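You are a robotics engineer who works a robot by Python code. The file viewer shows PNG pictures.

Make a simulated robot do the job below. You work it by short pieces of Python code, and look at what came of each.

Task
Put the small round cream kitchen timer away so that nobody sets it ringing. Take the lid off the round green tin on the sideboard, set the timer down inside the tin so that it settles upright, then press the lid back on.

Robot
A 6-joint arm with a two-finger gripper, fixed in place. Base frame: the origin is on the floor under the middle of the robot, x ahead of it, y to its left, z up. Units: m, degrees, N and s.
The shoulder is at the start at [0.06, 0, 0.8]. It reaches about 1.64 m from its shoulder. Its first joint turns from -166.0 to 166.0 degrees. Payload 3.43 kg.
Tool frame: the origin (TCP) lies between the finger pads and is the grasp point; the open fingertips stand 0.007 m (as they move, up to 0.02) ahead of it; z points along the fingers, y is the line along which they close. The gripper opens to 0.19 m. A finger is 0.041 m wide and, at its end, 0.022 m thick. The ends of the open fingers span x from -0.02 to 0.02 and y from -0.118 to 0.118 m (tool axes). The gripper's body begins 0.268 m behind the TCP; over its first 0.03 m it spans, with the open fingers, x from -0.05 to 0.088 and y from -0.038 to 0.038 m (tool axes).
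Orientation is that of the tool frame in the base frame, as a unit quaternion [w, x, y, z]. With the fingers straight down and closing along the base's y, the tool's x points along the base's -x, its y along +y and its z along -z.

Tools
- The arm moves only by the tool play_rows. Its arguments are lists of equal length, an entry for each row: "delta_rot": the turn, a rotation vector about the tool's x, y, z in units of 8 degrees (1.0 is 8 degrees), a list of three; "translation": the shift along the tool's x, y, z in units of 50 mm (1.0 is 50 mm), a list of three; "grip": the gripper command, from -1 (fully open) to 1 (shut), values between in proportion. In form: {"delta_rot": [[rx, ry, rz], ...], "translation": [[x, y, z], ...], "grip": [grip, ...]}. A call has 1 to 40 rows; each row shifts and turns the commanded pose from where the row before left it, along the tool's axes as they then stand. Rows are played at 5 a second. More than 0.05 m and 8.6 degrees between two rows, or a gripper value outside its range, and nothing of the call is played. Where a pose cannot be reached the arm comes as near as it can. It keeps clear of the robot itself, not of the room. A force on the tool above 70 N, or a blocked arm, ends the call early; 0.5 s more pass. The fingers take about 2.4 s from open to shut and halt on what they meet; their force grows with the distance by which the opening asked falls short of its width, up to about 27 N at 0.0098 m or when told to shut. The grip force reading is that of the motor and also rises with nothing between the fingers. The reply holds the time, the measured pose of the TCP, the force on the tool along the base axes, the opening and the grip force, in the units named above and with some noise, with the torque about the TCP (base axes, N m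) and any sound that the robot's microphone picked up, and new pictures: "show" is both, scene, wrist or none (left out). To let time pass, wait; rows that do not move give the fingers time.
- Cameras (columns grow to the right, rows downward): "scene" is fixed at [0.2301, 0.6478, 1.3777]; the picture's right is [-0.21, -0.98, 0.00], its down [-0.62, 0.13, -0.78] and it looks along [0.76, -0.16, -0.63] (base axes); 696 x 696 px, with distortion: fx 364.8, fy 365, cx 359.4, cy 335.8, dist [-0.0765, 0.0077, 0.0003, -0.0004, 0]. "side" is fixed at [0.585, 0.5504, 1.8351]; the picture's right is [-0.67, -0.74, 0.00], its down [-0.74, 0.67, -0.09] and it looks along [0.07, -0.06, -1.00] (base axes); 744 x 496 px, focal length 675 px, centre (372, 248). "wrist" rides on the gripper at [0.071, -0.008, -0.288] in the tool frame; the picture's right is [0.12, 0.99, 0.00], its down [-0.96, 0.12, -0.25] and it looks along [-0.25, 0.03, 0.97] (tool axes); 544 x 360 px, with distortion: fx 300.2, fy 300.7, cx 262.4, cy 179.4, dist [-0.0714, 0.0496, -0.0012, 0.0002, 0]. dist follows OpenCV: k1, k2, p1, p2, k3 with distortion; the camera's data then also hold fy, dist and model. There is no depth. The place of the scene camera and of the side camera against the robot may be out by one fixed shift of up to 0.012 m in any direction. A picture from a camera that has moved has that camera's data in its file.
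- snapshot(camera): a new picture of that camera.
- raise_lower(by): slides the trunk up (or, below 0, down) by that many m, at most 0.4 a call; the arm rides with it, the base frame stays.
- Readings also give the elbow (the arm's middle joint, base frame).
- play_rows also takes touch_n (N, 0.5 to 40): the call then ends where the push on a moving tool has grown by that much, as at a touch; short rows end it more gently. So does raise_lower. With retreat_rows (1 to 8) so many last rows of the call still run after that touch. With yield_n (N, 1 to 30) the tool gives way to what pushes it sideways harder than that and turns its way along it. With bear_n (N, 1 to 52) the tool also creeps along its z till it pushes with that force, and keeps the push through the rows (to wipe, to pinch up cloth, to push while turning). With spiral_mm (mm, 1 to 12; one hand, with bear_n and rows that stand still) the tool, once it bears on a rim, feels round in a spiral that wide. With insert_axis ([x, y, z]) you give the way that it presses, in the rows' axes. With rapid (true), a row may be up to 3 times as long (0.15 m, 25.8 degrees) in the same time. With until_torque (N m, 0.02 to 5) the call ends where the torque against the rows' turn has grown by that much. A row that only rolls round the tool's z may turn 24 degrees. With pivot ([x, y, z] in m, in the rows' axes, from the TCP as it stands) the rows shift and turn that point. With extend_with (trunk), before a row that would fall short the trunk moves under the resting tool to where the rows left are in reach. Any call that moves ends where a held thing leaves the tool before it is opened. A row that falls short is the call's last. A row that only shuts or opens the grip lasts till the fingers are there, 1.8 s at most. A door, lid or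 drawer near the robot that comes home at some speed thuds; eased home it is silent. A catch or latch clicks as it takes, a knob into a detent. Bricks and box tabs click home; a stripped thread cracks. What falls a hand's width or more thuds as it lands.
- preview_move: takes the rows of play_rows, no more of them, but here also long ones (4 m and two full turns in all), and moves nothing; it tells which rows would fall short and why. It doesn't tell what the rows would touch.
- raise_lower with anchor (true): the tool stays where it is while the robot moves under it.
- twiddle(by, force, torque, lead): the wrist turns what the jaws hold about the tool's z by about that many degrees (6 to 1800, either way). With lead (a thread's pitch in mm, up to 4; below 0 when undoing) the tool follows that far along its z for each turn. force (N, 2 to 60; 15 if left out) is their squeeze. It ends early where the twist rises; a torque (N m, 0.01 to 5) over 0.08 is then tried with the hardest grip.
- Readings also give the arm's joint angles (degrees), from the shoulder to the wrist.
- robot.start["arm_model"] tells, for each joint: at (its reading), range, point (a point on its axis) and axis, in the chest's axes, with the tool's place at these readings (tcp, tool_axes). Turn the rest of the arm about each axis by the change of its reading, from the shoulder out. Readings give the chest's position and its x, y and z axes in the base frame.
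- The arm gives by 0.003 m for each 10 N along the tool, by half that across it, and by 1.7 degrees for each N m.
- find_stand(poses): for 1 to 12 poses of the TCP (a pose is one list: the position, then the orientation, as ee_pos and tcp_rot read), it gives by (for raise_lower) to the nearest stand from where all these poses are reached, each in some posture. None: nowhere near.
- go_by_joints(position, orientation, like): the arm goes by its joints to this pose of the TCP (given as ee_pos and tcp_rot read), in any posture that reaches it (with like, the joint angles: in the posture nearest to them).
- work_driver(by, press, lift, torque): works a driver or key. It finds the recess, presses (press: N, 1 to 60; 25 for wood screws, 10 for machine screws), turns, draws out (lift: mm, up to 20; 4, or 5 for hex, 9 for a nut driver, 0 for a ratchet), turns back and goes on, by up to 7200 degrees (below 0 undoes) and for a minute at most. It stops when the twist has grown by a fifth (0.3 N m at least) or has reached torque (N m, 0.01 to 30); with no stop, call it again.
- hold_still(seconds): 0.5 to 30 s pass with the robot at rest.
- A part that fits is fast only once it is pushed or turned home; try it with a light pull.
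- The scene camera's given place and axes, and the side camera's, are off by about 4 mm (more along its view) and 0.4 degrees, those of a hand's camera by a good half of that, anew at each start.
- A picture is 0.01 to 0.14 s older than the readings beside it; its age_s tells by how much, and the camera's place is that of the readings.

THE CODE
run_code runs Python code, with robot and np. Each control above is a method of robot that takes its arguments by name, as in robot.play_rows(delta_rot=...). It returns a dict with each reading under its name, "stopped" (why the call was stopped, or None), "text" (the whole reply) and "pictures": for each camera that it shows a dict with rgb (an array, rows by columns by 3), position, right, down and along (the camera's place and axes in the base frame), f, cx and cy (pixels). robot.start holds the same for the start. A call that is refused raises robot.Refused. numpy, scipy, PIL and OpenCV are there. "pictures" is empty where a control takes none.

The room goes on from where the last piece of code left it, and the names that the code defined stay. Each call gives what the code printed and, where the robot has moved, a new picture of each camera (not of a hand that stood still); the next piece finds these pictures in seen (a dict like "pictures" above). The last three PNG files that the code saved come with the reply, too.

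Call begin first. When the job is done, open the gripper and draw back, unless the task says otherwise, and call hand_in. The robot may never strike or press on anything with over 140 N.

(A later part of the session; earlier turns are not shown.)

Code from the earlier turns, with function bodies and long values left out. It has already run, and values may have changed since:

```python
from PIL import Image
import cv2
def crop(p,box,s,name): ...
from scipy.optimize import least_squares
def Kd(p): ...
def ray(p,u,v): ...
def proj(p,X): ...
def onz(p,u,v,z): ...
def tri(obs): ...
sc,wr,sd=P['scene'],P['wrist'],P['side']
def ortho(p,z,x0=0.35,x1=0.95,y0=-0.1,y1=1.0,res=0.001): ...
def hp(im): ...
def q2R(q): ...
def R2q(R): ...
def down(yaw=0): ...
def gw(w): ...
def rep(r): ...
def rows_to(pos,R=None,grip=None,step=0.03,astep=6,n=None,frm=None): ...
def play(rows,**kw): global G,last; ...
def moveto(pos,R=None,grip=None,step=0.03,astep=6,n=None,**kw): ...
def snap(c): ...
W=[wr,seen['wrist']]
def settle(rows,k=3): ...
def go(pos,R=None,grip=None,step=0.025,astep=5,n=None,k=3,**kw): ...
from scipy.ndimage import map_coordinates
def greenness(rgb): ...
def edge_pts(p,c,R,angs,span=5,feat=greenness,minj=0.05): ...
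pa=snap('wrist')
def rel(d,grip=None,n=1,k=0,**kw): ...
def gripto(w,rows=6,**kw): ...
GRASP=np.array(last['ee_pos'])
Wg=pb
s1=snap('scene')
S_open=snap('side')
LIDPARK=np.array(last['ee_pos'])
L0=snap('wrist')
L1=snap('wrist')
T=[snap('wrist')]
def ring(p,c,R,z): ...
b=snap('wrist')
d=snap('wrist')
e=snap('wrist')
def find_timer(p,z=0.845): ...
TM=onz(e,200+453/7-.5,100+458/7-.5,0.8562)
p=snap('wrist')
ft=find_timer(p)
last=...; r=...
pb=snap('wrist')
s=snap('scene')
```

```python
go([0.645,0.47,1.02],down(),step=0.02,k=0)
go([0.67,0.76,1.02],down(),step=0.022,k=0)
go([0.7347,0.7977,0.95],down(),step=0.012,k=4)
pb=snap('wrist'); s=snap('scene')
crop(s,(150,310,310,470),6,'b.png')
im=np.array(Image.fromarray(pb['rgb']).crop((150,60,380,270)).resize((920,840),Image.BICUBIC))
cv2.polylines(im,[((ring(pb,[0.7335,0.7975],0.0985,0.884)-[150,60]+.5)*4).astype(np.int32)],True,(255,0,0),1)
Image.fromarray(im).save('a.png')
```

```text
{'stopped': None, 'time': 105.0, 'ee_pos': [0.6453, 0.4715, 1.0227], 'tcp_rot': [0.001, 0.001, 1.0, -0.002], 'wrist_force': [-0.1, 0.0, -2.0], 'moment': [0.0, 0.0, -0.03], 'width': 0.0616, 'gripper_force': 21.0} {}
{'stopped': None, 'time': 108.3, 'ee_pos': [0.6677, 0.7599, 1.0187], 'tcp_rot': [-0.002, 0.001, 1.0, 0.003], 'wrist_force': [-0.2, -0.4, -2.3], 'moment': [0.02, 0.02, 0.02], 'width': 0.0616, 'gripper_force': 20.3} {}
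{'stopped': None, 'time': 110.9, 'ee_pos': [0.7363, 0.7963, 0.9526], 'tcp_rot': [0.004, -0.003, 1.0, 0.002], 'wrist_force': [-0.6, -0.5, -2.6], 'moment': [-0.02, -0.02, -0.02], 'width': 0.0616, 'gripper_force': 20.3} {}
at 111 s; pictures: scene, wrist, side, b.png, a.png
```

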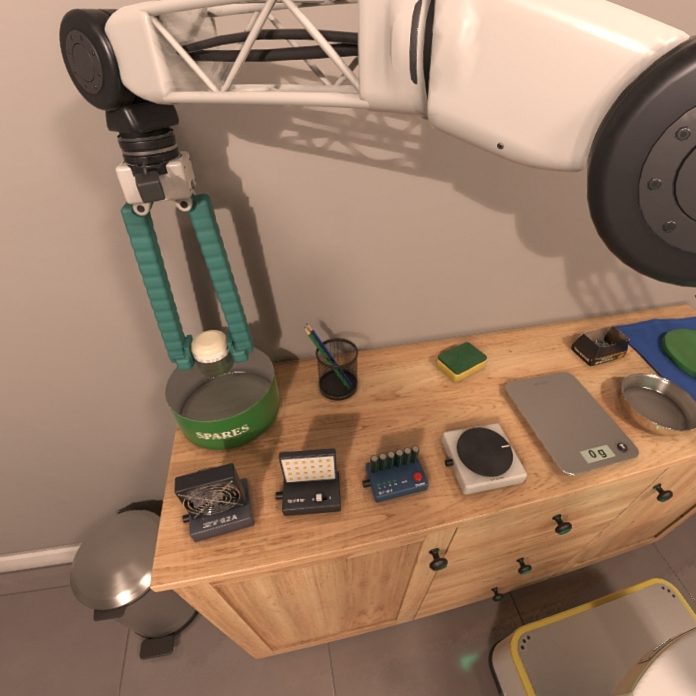

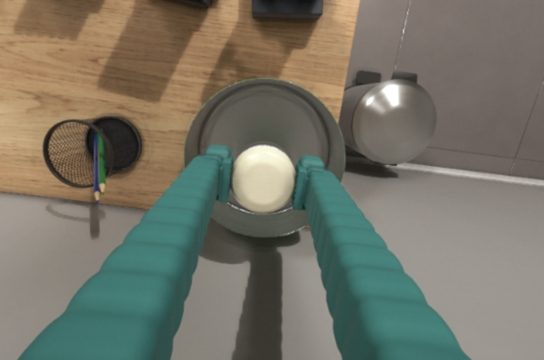

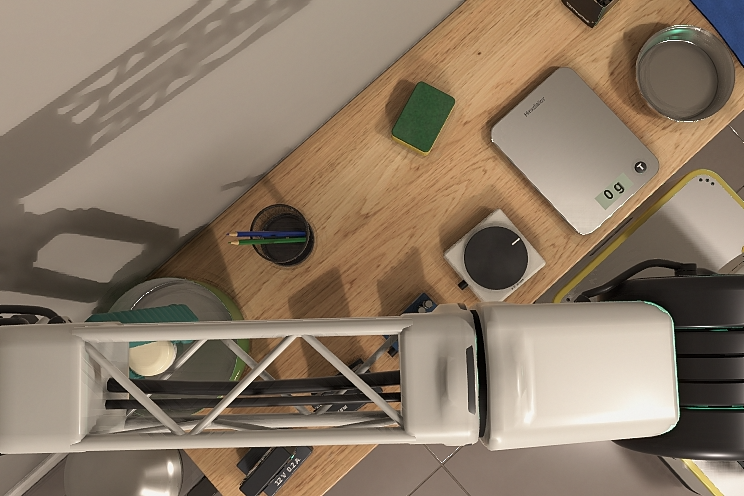

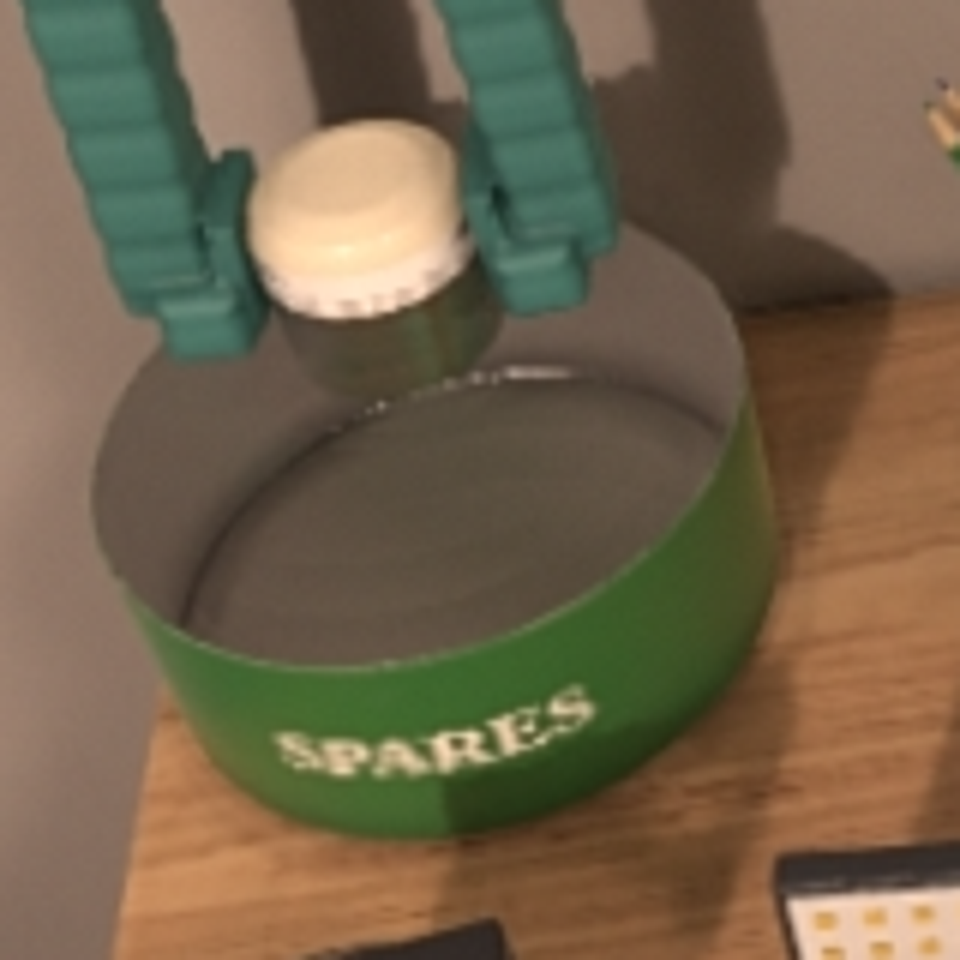

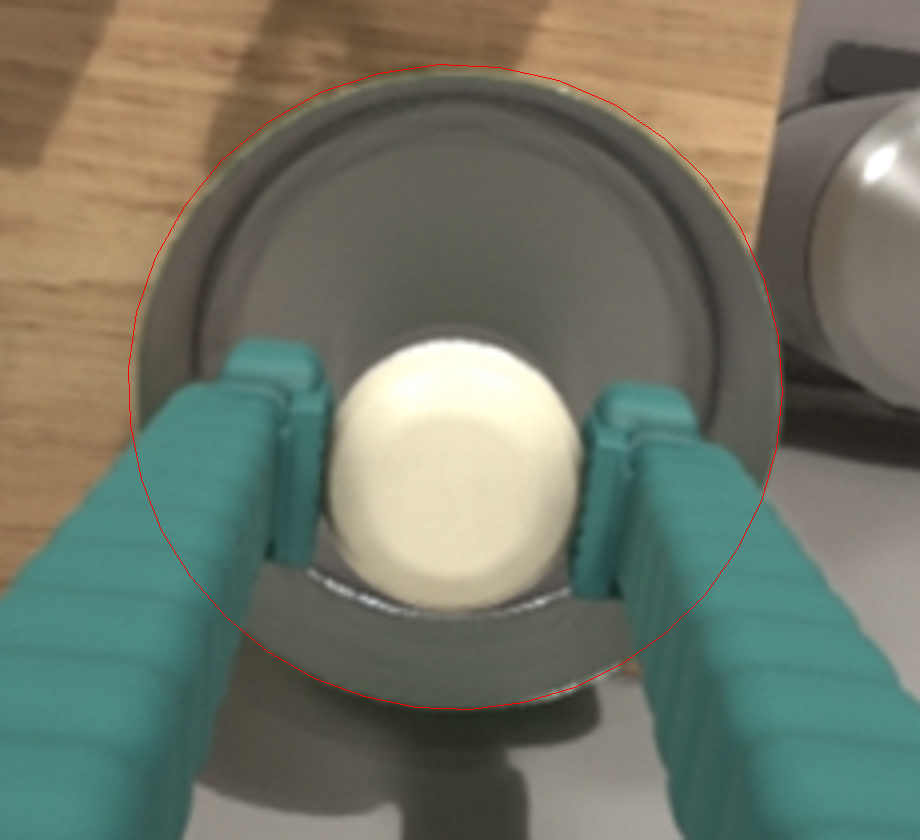

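```python
r=go([0.735,0.7977,0.848],down(),step=0.005,k=3,touch_n=3)
if r['stopped'] is None:
    r=rel([0,0,-0.024],n=20,touch_n=3,nominal=True)
r=robot.hold_still(seconds=1); print(r['text']); last=r
s=snap('scene');crop(s,(150,310,310,470),6,'b.png')
```

```text
{'stopped': None, 'time': 115.9, 'ee_pos': [0.733, 0.798, 0.8465], 'tcp_rot': [-0.001, 0.001, 1.0, -0.002], 'wrist_force': [-0.1, 0.8, -1.1], 'moment': [0.04, 0.03, 0.02], 'width': 0.0616, 'gripper_force': 20.5} {}
{'stopped': "stopped in row 10: the force on the tool changed by as much as was asked; the commanded pose now lies on the row's line, as far along as the tool got", 'time': 118.4, 'ee_pos': [0.7344, 0.7982, 0.8373], 'tcp_rot': [-0.001, 0.001, 1.0, -0.002], 'wrist_force': [-0.3, 0.0, -1.5], 'moment': [0.0, -0.07, -0.02], 'width': 0.0616, 'gripper_force': 20.9} {}
time: 119.4
ee_pos: [0.7345, 0.7981, 0.8373]
tcp_rot: [-0.001, 0.001, 1.0, -0.002]
wrist_force: [-0.5, -0.1, -2.1]
mean force: [0.03, -0.26, -1.38]
moment: [0.0, 0.01, 0.01]
width: 0.0616
gripper_force: 20.4
joint angles: [-49.8, 45.3, 0.0, 57.6, -0.1, 77.4, 49.9]
elbow: [0.4076, 0.4082, 1.3196]
trunk travel left (down, up): [-0.231, 0.009]
chest position: [-0.0005, -0.0003, 0.8564]
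chest axes: [[1.0, 0.0, -0.0001], [0.0, 1.0, -0.0005], [0.0001, 0.0005, 1.0]]
at 119 s; pictures: scene, wrist, side, b.png
```

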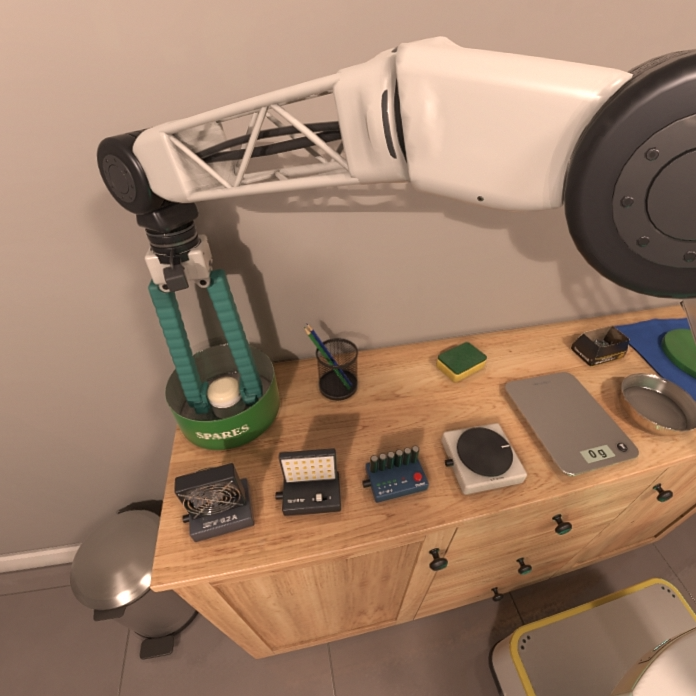

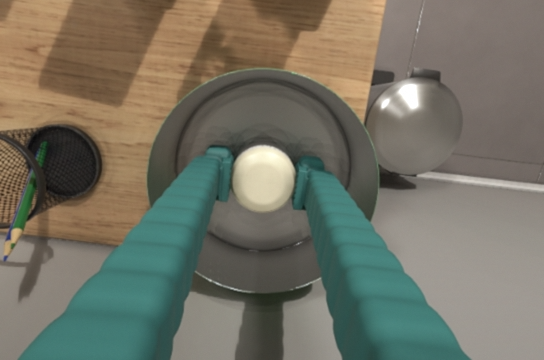

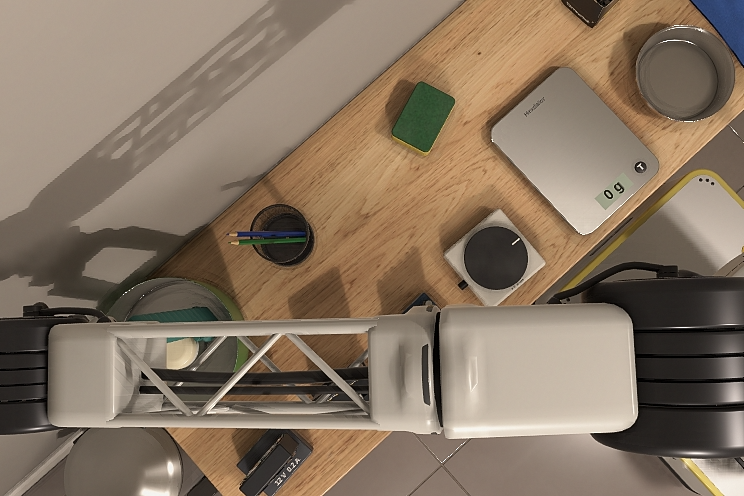

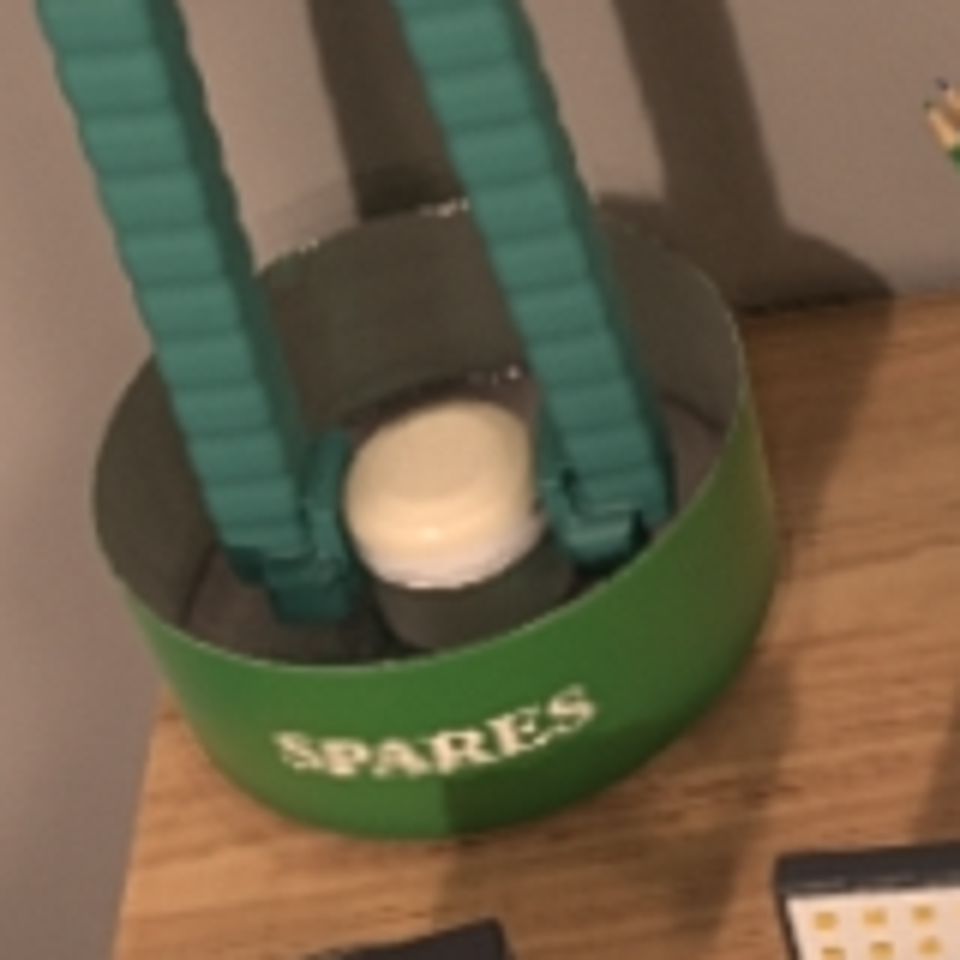

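```python
for i in range(8):
    rel([0,0,-0.0005],n=1,k=2,nominal=True)
    r=robot.hold_still(seconds=0.8); last=r; print(r['ee_pos'],r['mean force'])
    if r['mean force'][2]>-0.2: break
```

```text
{'stopped': None, 'time': 120.0, 'ee_pos': [0.7345, 0.7981, 0.8373], 'tcp_rot': [-0.001, 0.001, 1.0, -0.002], 'wrist_force': [-0.1, 0.5, -2.4], 'moment': [0.04, 0.0, -0.02], 'width': 0.0616, 'gripper_force': 20.6} {}
[0.7345, 0.7981, 0.8373] [0.03, -0.03, -0.94]
{'stopped': None, 'time': 121.5, 'ee_pos': [0.7339, 0.7987, 0.8373], 'tcp_rot': [0.0, 0.002, 1.0, -0.001], 'wrist_force': [0.7, -0.7, -0.2], 'moment': [0.06, -0.05, -0.04], 'width': 0.0616, 'gripper_force': 20.8} {}
[0.7341, 0.7986, 0.8368] [0.68, 0.04, 0.98]
at 122 s; pictures: scene, wrist, side
```

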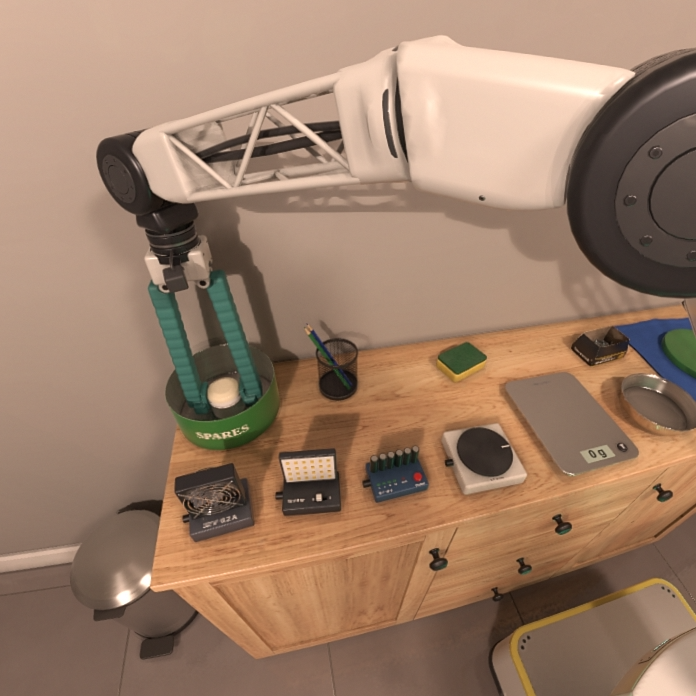

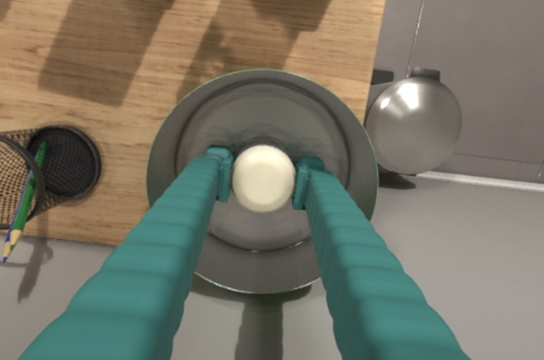

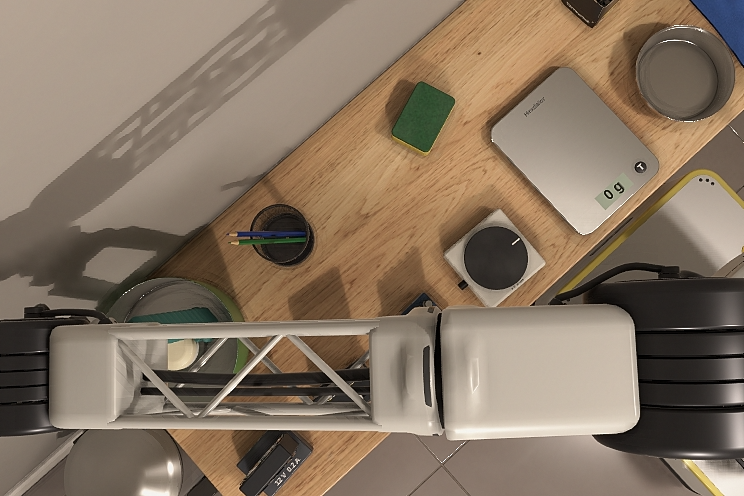

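```python
gripto(0.084,6)
rel([0,0,0.075],n=12,k=3,nominal=True)
Rim1=snap('wrist')
rel([0,0,0.045],n=5,k=3,nominal=True)
gripto(0.19,6)
Rim2=snap('wrist'); s=snap('scene');crop(s,(150,310,310,470),6,'b.png')
crop(Rim2,(150,60,380,270),4,'a.png')
```

```text
{'stopped': None, 'time': 124.9, 'ee_pos': [0.7333, 0.7981, 0.8375], 'tcp_rot': [-0.001, 0.002, 1.0, -0.001], 'wrist_force': [0.1, 0.1, -1.3], 'moment': [-0.04, 0.0, 0.03], 'width': 0.0834, 'gripper_force': 0.1} {}
{'stopped': None, 'time': 128.0, 'ee_pos': [0.735, 0.7979, 0.9095], 'tcp_rot': [-0.001, 0.002, 1.0, -0.001], 'wrist_force': [0.3, 0.3, 0.4], 'moment': [0.0, 0.01, 0.0], 'width': 0.0834, 'gripper_force': 0.0} {}
{'stopped': None, 'time': 129.8, 'ee_pos': [0.7351, 0.7989, 0.9557], 'tcp_rot': [-0.001, 0.002, 1.0, -0.001], 'wrist_force': [1.1, 0.2, 0.2], 'moment': [-0.01, 0.02, 0.0], 'width': 0.0834, 'gripper_force': 0.1} {}
{'stopped': None, 'time': 133.5, 'ee_pos': [0.7349, 0.7989, 0.9558], 'tcp_rot': [0.0, 0.001, 1.0, -0.003], 'wrist_force': [0.4, 0.1, -0.1], 'moment': [0.01, -0.02, 0.03], 'width': 0.1897, 'gripper_force': 0.1} {}
at 134 s; pictures: scene, wrist, side, b.png, a.png
```

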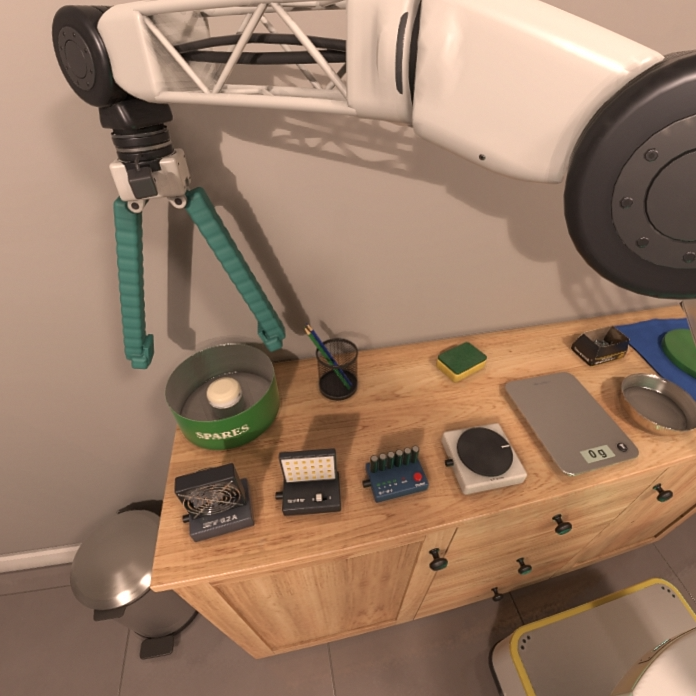

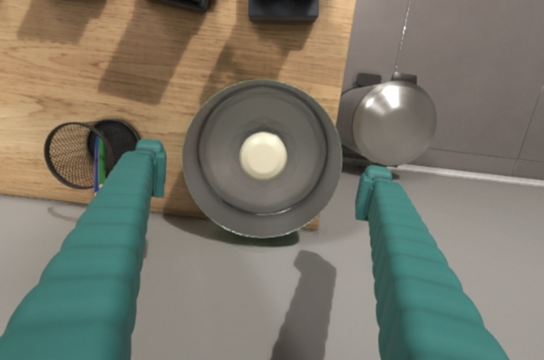

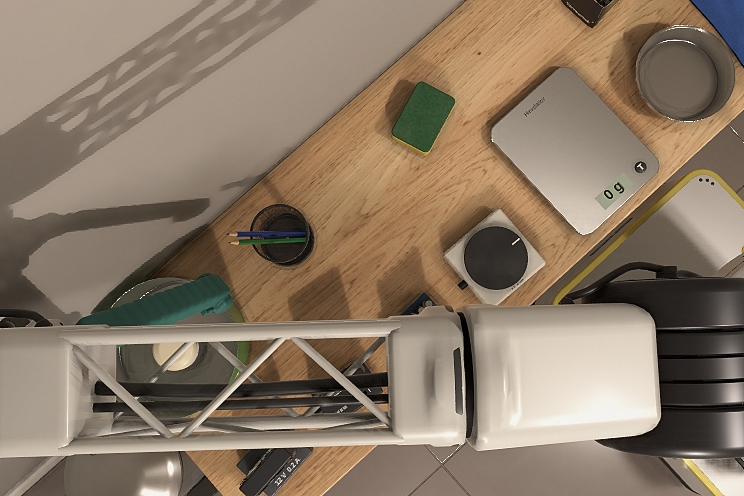

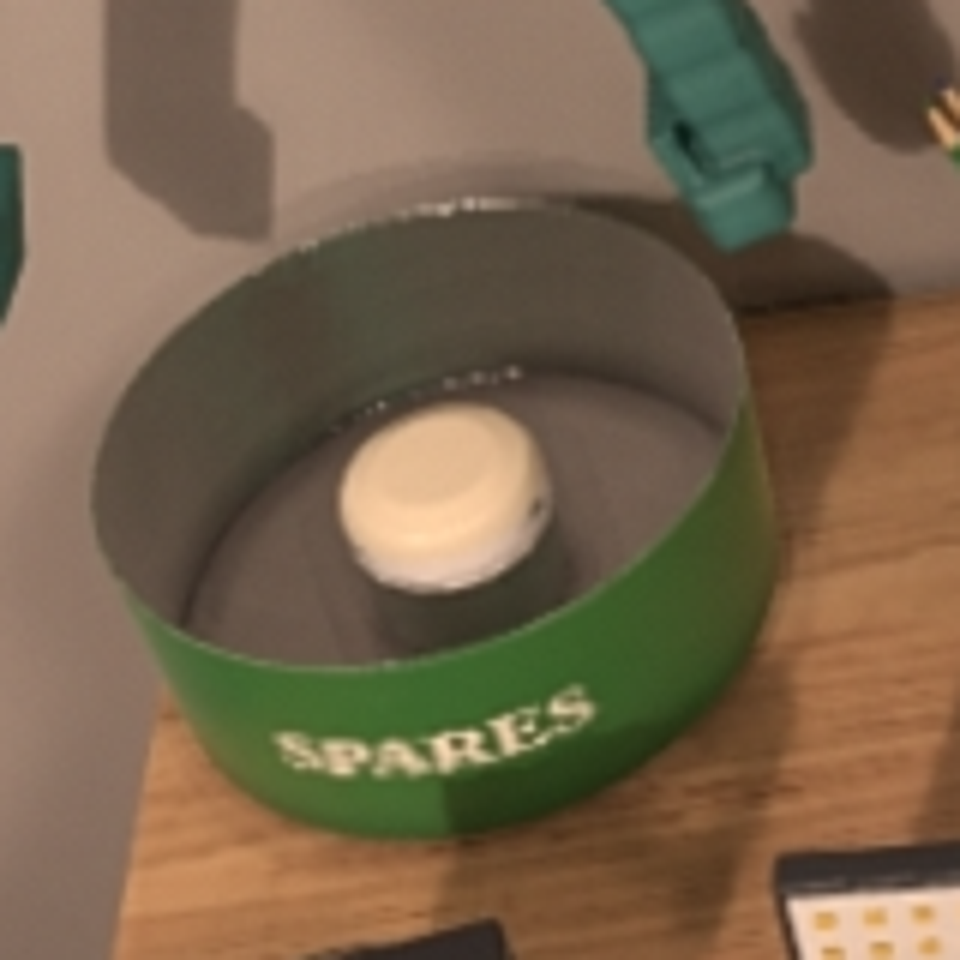

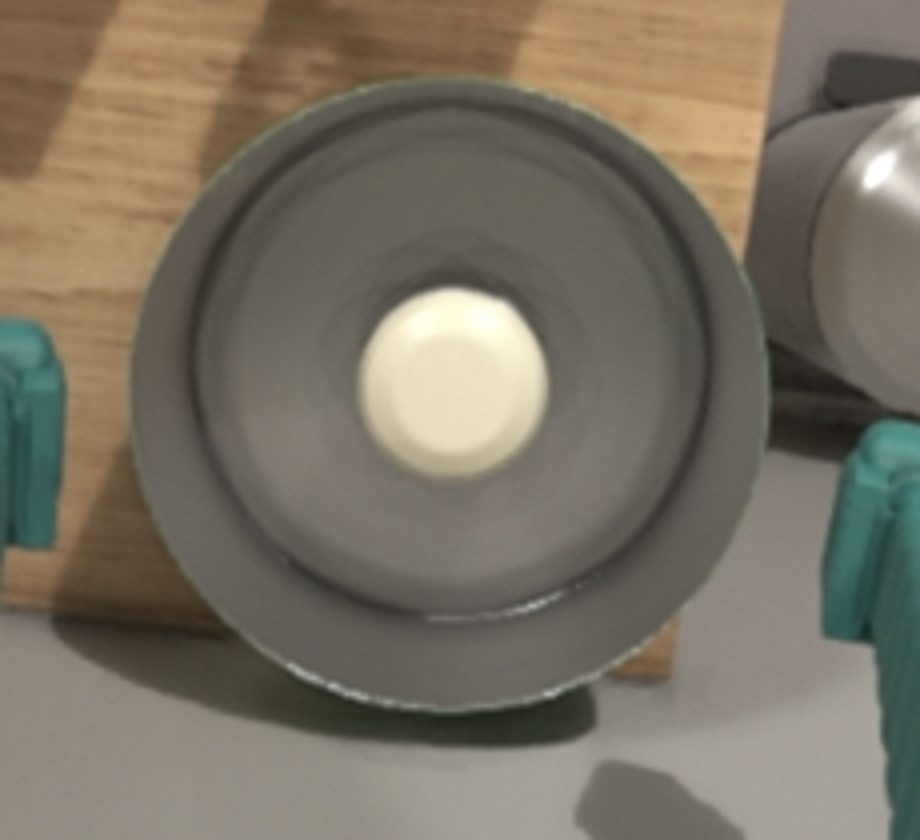

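```python
gripto(0.06,6)
go([0.70,0.77,1.03],down(),step=0.02,k=0)
go([0.65,0.25,1.03],down(),step=0.035,k=0)
go([0.635,-0.31,1.0],down(),step=0.035,k=2)
S2=snap('side'); C2=snap('scene')
go([0.6345,-0.3105,0.897],down(),grip=gw(0.05),step=0.015,k=4)
L2=snap('wrist')
def lidfit(p,z,c0,R0=0.0995):
    e=edge_pts(p,[c0[0],c0[1],z],R0,np.radians(np.arange(0,360,3)),span=5,feat=lambda im:(im[...,1].astype('f4')-np.maximum(im[...,0],im[...,2]))/(im.astype('f4').sum(2)+20),minj=0.12)
    X=np.array([onz(p,u,v,z) for u,v in e])[:,:2]
    s=least_squares(lambda c:np.linalg.norm(X-c[:2],axis=1)-c[2],[c0[0],c0[1],R0],loss='cauchy',f_scale=0.0004)
    return s.x.round(4),len(e),round(float(np.median(abs(s.fun))),5)
print(lidfit(L1,0.819,LIDPARK),lidfit(L2,0.819,LIDPARK), lidfit(L0,0.819,LIDPARK))
print('lid at first grasp',lidfit(Wg,0.885,GRASP),GRASP, 'before',lidfit(pa,0.885,GRASP),lidfit(W[9],0.885,GRASP))
crop(L2,(150,60,380,270),4,'a.png')
```

```text
{'stopped': None, 'time': 137.9, 'ee_pos': [0.7355, 0.7996, 0.9565], 'tcp_rot': [-0.002, 0.002, 1.0, -0.002], 'wrist_force': [0.6, 0.3, -0.4], 'moment': [0.01, 0.01, 0.03], 'width': 0.0599, 'gripper_force': 0.1} {}
{'stopped': None, 'time': 139.3, 'ee_pos': [0.7011, 0.7682, 1.0302], 'tcp_rot': [0.002, 0.002, 1.0, 0.0], 'wrist_force': [-1.1, 0.6, -0.2], 'moment': [0.02, 0.0, -0.03], 'width': 0.0599, 'gripper_force': 0.0} {}
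{'stopped': None, 'time': 142.6, 'ee_pos': [0.6499, 0.2484, 1.0274], 'tcp_rot': [-0.001, -0.004, 1.0, 0.006], 'wrist_force': [1.2, -0.6, -0.4], 'moment': [0.0, -0.02, -0.01], 'width': 0.0599, 'gripper_force': 0.2} {}
{'stopped': None, 'time': 146.7, 'ee_pos': [0.6349, -0.31, 1.0066], 'tcp_rot': [-0.002, 0.001, 1.0, -0.005], 'wrist_force': [0.1, -1.0, 0.3], 'moment': [0.01, 0.02, -0.02], 'width': 0.0599, 'gripper_force': 0.0} {}
{'stopped': None, 'time': 149.1, 'ee_pos': [0.6334, -0.3097, 0.8969], 'tcp_rot': [0.002, 0.0, 1.0, 0.0], 'wrist_force': [0.1, -0.1, 0.0], 'moment': [-0.01, 0.02, -0.02], 'width': 0.0501, 'gripper_force': 0.0} {}
(array([ 0.6352, -0.31  ,  0.0999]), 94, 0.0002) (array([ 0.6356, -0.3104,  0.1   ]), 94, 0.00019) (array([ 0.6348, -0.3107,  0.1   ]), 95, 0.00017)
lid at first grasp (array([0.7337, 0.7986, 0.0993]), 83, 0.00033) [0.7348 0.798  0.912 ] before (array([0.7338, 0.7986, 0.0995]), 79, 0.00032) (array([0.7339, 0.7968, 0.0989]), 114, 0.00028)
at 149 s; pictures: scene, wrist, side, a.png
```

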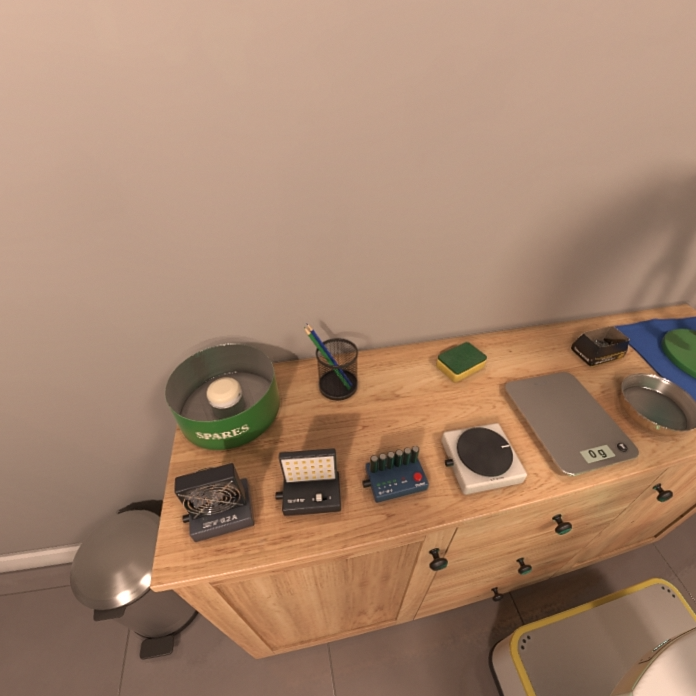

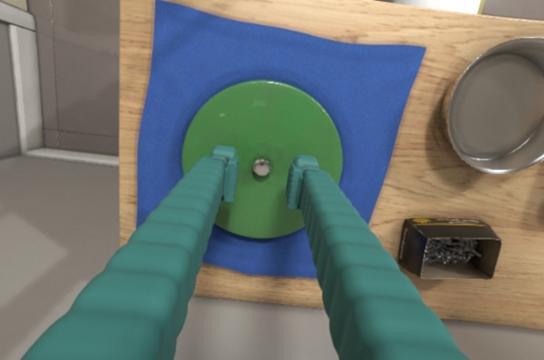

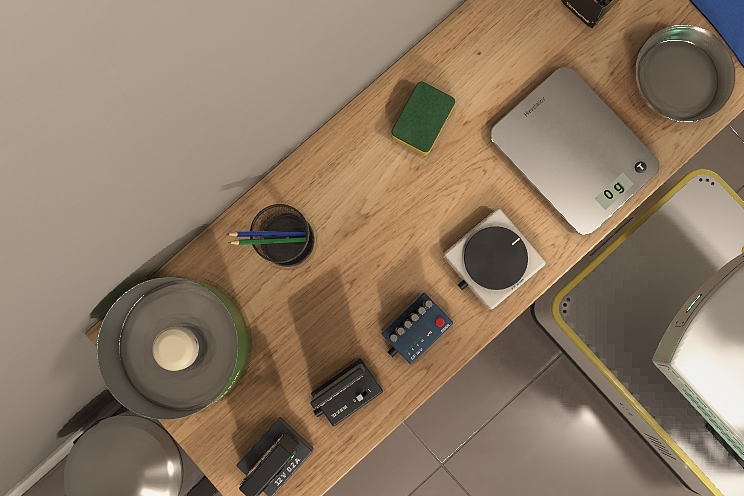

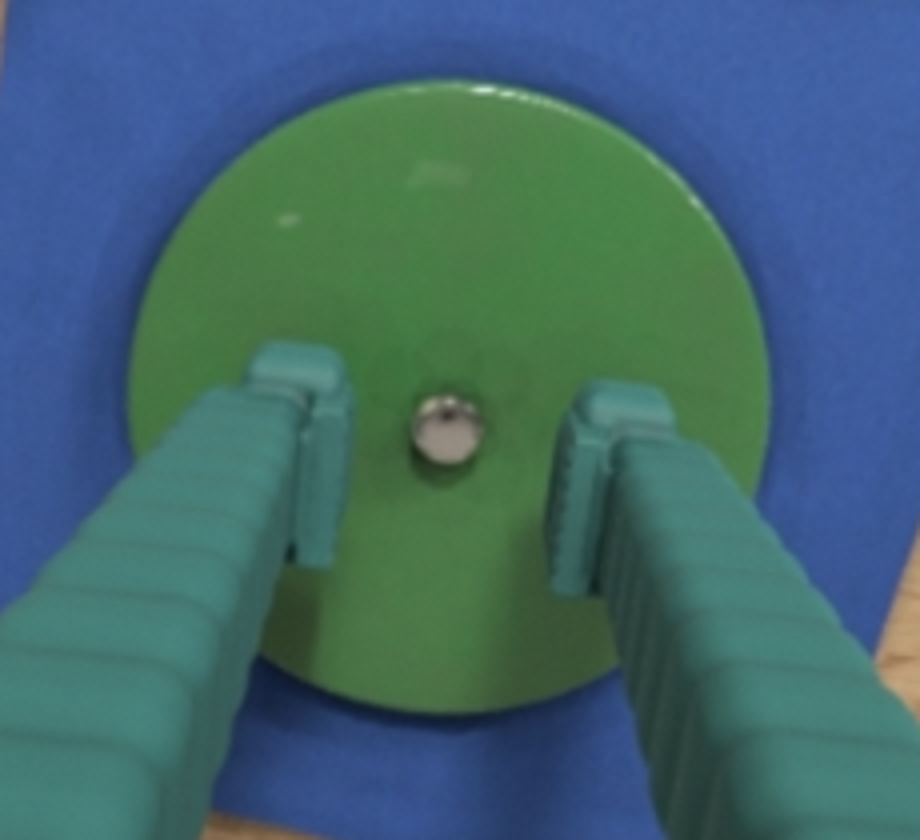

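```python
go([0.6348,-0.3106,0.865],down(),step=0.008,k=3)
p=snap('wrist'); lf=lidfit(p,0.819,LIDPARK); print(lf)
if np.linalg.norm(lf[0][:2]-[0.635,-0.3105])<0.003 and lf[1]>60:
    r=go([0.6348,-0.3106,0.8455],down(),step=0.002,k=3,touch_n=2.5)
    gripto(0.028,3)
    gripto(0.0,6)
r=robot.hold_still(seconds=1); print(r['ee_pos'],r['mean force']); last=r
Wg2=snap('wrist'); print(lidfit(Wg2,0.819,LIDPARK))
crop(Wg2,(200,120,330,240),7,'a.png')
```

```text
{'stopped': None, 'time': 150.6, 'ee_pos': [0.6347, -0.3112, 0.8646], 'tcp_rot': [0.002, 0.0, 1.0, 0.0], 'wrist_force': [-0.2, 0.1, 1.5], 'moment': [0.0, 0.0, 0.01], 'width': 0.0501, 'gripper_force': 0.0} {}
(array([ 0.6349, -0.3104,  0.1001]), 95, 0.00018)
{'stopped': None, 'time': 153.4, 'ee_pos': [0.6338, -0.3086, 0.8462], 'tcp_rot': [-0.002, 0.001, 1.0, 0.001], 'wrist_force': [0.0, 0.1, -0.4], 'moment': [-0.02, 0.03, 0.03], 'width': 0.0501, 'gripper_force': 0.0} {}
{'stopped': None, 'time': 155.6, 'ee_pos': [0.6339, -0.3087, 0.8457], 'tcp_rot': [-0.002, 0.001, 1.0, 0.001], 'wrist_force': [0.0, -0.3, 0.4], 'moment': [-0.02, 0.0, 0.0], 'width': 0.0277, 'gripper_force': 0.1} {}
{'stopped': None, 'time': 158.2, 'ee_pos': [0.6337, -0.3084, 0.8457], 'tcp_rot': [-0.002, 0.001, 1.0, 0.001], 'wrist_force': [-0.9, -0.3, 0.8], 'moment': [-0.02, -0.05, 0.0], 'width': 0.0203, 'gripper_force': 26.9} {}
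[0.6337, -0.3084, 0.8457] [-0.42, -1.11, 0.86]
(array([ 0.6356, -0.3098,  0.0999]), 93, 0.00013)
at 159 s; pictures: scene, wrist, side, a.png
```

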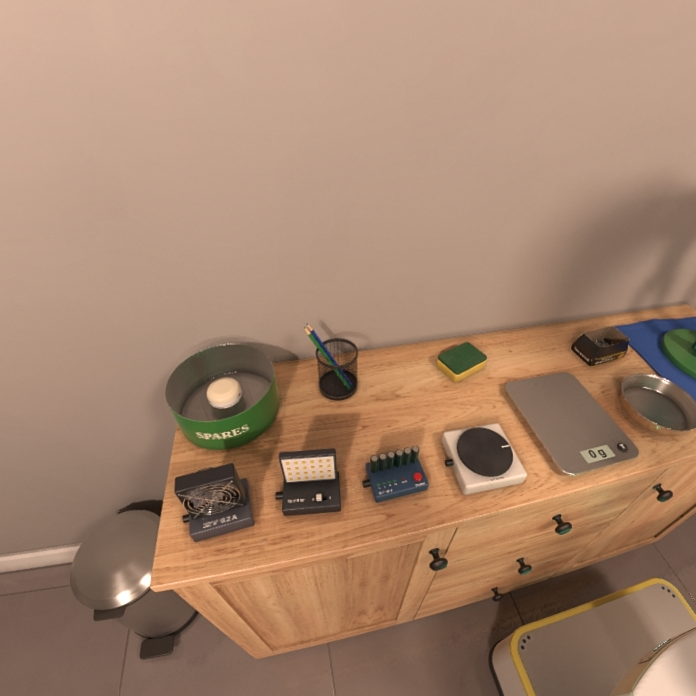

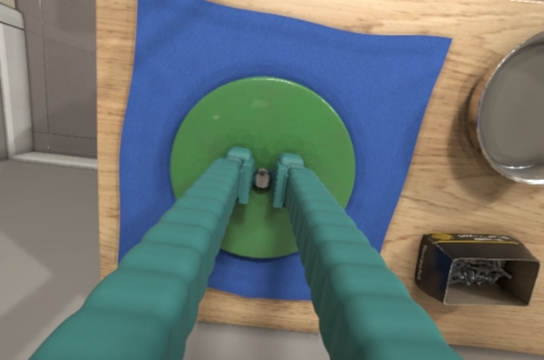

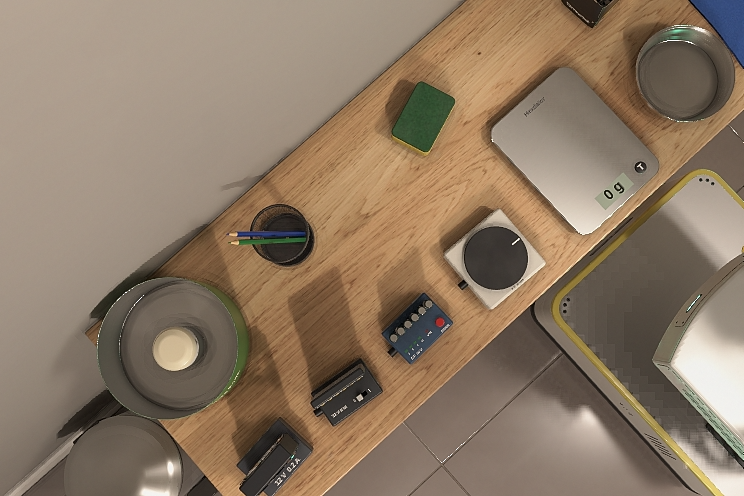

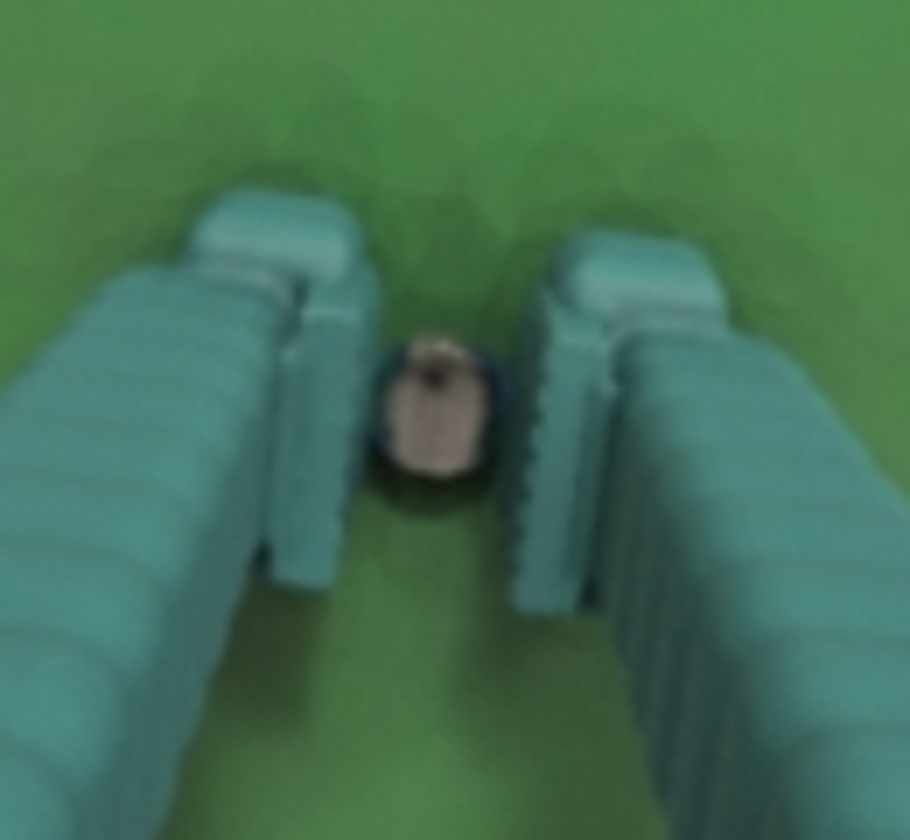

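```python
rel([0,0,0.03],n=8,k=2,nominal=True)
p=snap('wrist'); print(lidfit(p,last['ee_pos'][2]-0.027,last['ee_pos']))
go([0.635,-0.31,1.06],down(),step=0.02,k=1)
Lc=snap('wrist')
go([0.65,0.2,1.06],down(),step=0.025,k=0)
S3=snap('side'); C3=snap('scene')
go([0.68,0.73,1.06],down(),step=0.025,k=0)
go([0.733,0.798,0.99],down(),step=0.012,k=3)
Image.fromarray(Lc['rgb']).save('a.png')
Image.fromarray(np.hstack([np.array(Image.fromarray(q['rgb']).crop((80,260,280,440)).resize((600,540),Image.BICUBIC)) for q in (S_open,S3)])).save('b.png')
s=snap('scene');crop(s,(110,230,350,470),4,'c.png')
```

```text
{'stopped': None, 'time': 161.4, 'ee_pos': [0.6336, -0.3097, 0.8761], 'tcp_rot': [-0.003, 0.001, 1.0, 0.001], 'wrist_force': [-0.6, -0.1, -1.4], 'moment': [0.0, -0.02, 0.01], 'width': 0.0203, 'gripper_force': 27.2} {}
(array([ 0.6361, -0.3094,  0.0993]), 93, 0.00016)
{'stopped': None, 'time': 163.9, 'ee_pos': [0.6351, -0.3093, 1.0614], 'tcp_rot': [0.0, 0.001, 1.0, -0.001], 'wrist_force': [0.1, 0.9, -2.0], 'moment': [0.02, 0.04, 0.0], 'width': 0.0203, 'gripper_force': 26.2} {}
{'stopped': None, 'time': 168.6, 'ee_pos': [0.6485, 0.2013, 1.0607], 'tcp_rot': [0.001, 0.0, 1.0, -0.001], 'wrist_force': [-0.2, 0.2, -0.3], 'moment': [0.07, 0.0, -0.01], 'width': 0.0203, 'gripper_force': 26.6} {}
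{'stopped': None, 'time': 173.5, 'ee_pos': [0.6774, 0.7295, 1.061], 'tcp_rot': [-0.005, 0.0, 1.0, 0.002], 'wrist_force': [-0.8, 0.6, -1.1], 'moment': [-0.01, 0.04, 0.02], 'width': 0.0203, 'gripper_force': 26.3} {}
{'stopped': None, 'time': 176.2, 'ee_pos': [0.7348, 0.798, 0.9921], 'tcp_rot': [0.005, 0.0, 1.0, 0.003], 'wrist_force': [0.2, 0.1, -1.7], 'moment': [0.04, 0.0, 0.03], 'width': 0.0203, 'gripper_force': 26.5} {}
at 176 s; pictures: scene, wrist, side, a.png, b.png, c.png
```

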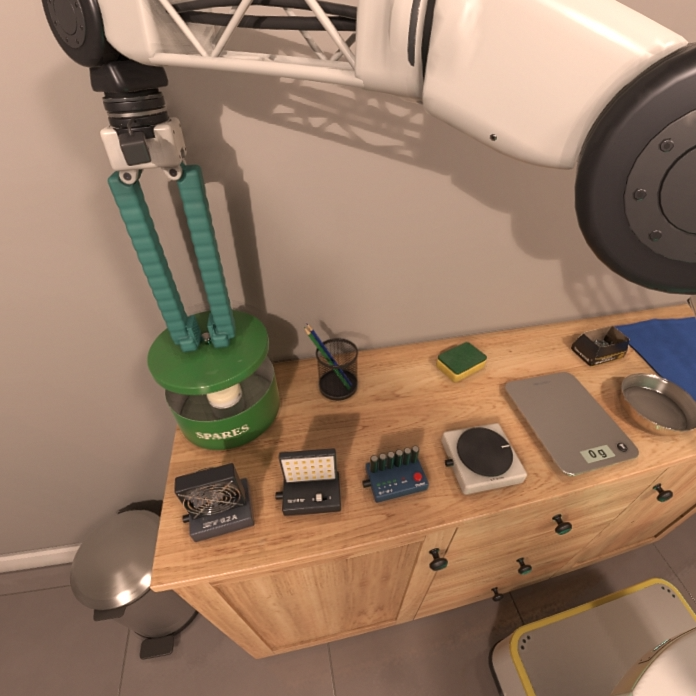

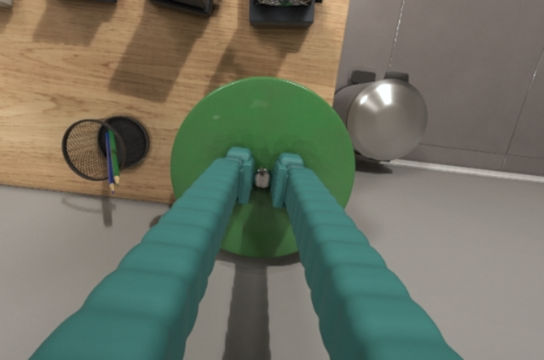

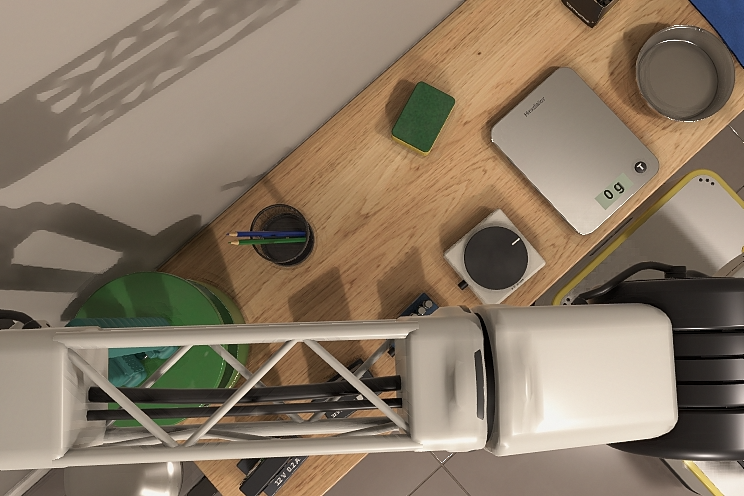

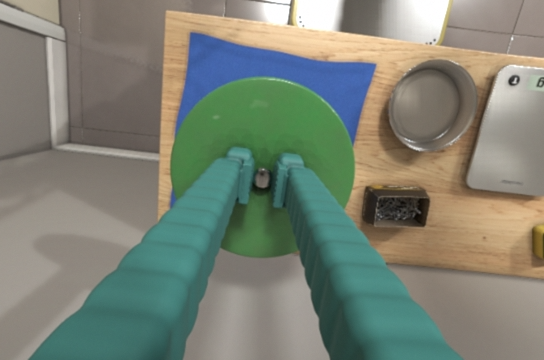

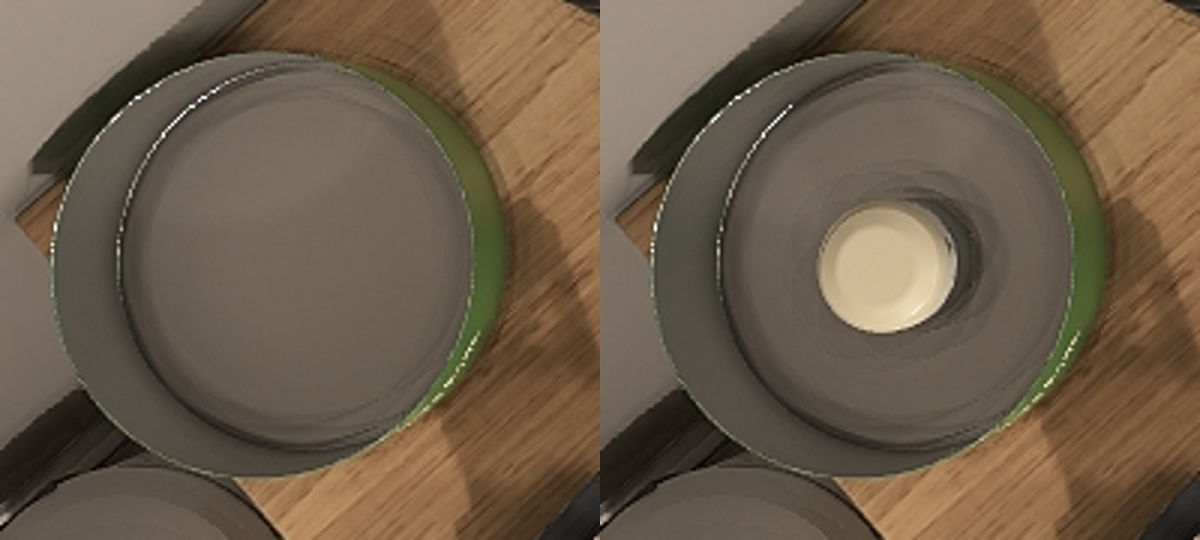

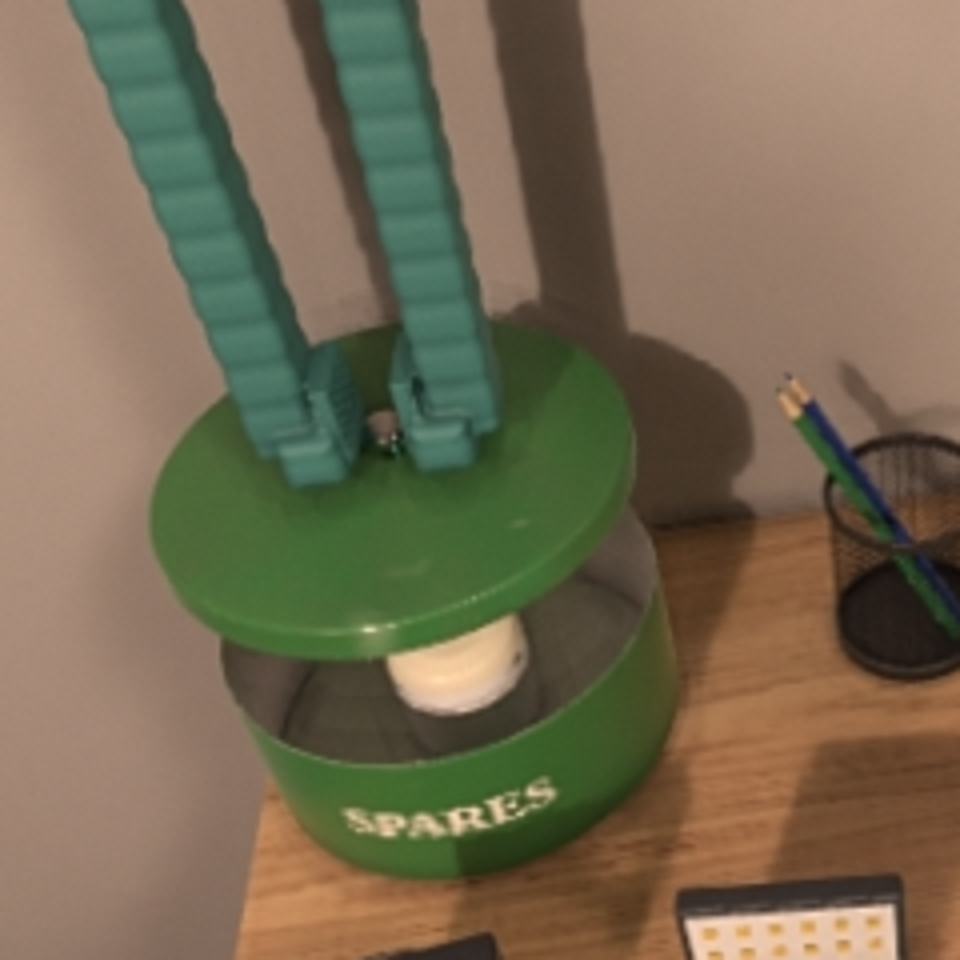

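```python
go([0.7333,0.7978,0.937],down(),step=0.008,k=5)
p=snap('wrist'); s=snap('scene'); sdd=snap('side')
print('lid',lidfit(p,last['ee_pos'][2]-0.027,last['ee_pos']))
# tin rim from wrist views: thin greenish line
def rimfit(p,z,c0,R0=0.098,angs=np.arange(0,360,3),span=3):
    f=p['rgb'].astype('f4'); g=(f[...,1]-0.5*(f[...,0]+f[...,2]))/(f.sum(2)+20); pts_=[]
    for a in np.radians(angs):
        d=np.array([np.cos(a),np.sin(a),0]); c=np.array([c0[0],c0[1],z]); q=proj(p,[c+R0*d,c+(R0+.001)*d]); n=q[1]-q[0]; n/=np.linalg.norm(n)
        t=np.arange(-span,span+.01,.2); P_=q[0]+t[:,None]*n
        v=map_coordinates(g,[P_[:,1],P_[:,0]],order=3); i=v.argmax()
        if 2<i<len(t)-3 and v[i]-max(v[0],v[-1])>0.006: pts_.append(P_[i])
    X=np.array([onz(p,u,v,z) for u,v in pts_])[:,:2]
    s=least_squares(lambda c:np.linalg.norm(X-c[:2],axis=1)-c[2],[c0[0],c0[1],R0],loss='cauchy',f_scale=0.0004)
    return s.x.round(4),len(X),round(float(np.median(abs(s.fun))),5)
for q in (Rim1,Rim2): print('rim',rimfit(q,0.883,[0.7338,0.798]))
print('side lid start',lidfit(sd,0.898,[0.7335,0.7945]),'side rim',rimfit(S3,0.895,[0.734,0.7955],0.097))
crop(s,(150,310,310,470),6,'b.png'); crop(s1,(150,310,310,470),6,'a.png')
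```

```text
{'stopped': None, 'time': 178.7, 'ee_pos': [0.733, 0.7974, 0.9364], 'tcp_rot': [-0.001, 0.0, 1.0, -0.003], 'wrist_force': [0.5, 0.4, -0.9], 'moment': [0.04, 0.02, 0.03], 'width': 0.0203, 'gripper_force': 26.7} {}
lid (array([0.7358, 0.7967, 0.0995]), 81, 0.00025)
rim (array([0.7334, 0.797 , 0.0973]), 36, 0.00032)
rim (array([0.7343, 0.7971, 0.0973]), 86, 0.00043)
side lid start (array([0.7334, 0.7946, 0.0995]), 106, 0.00033) side rim (array([0.7349, 0.7951, 0.0974]), 106, 0.00093)
at 179 s; pictures: scene, wrist, side, b.png, a.png
```

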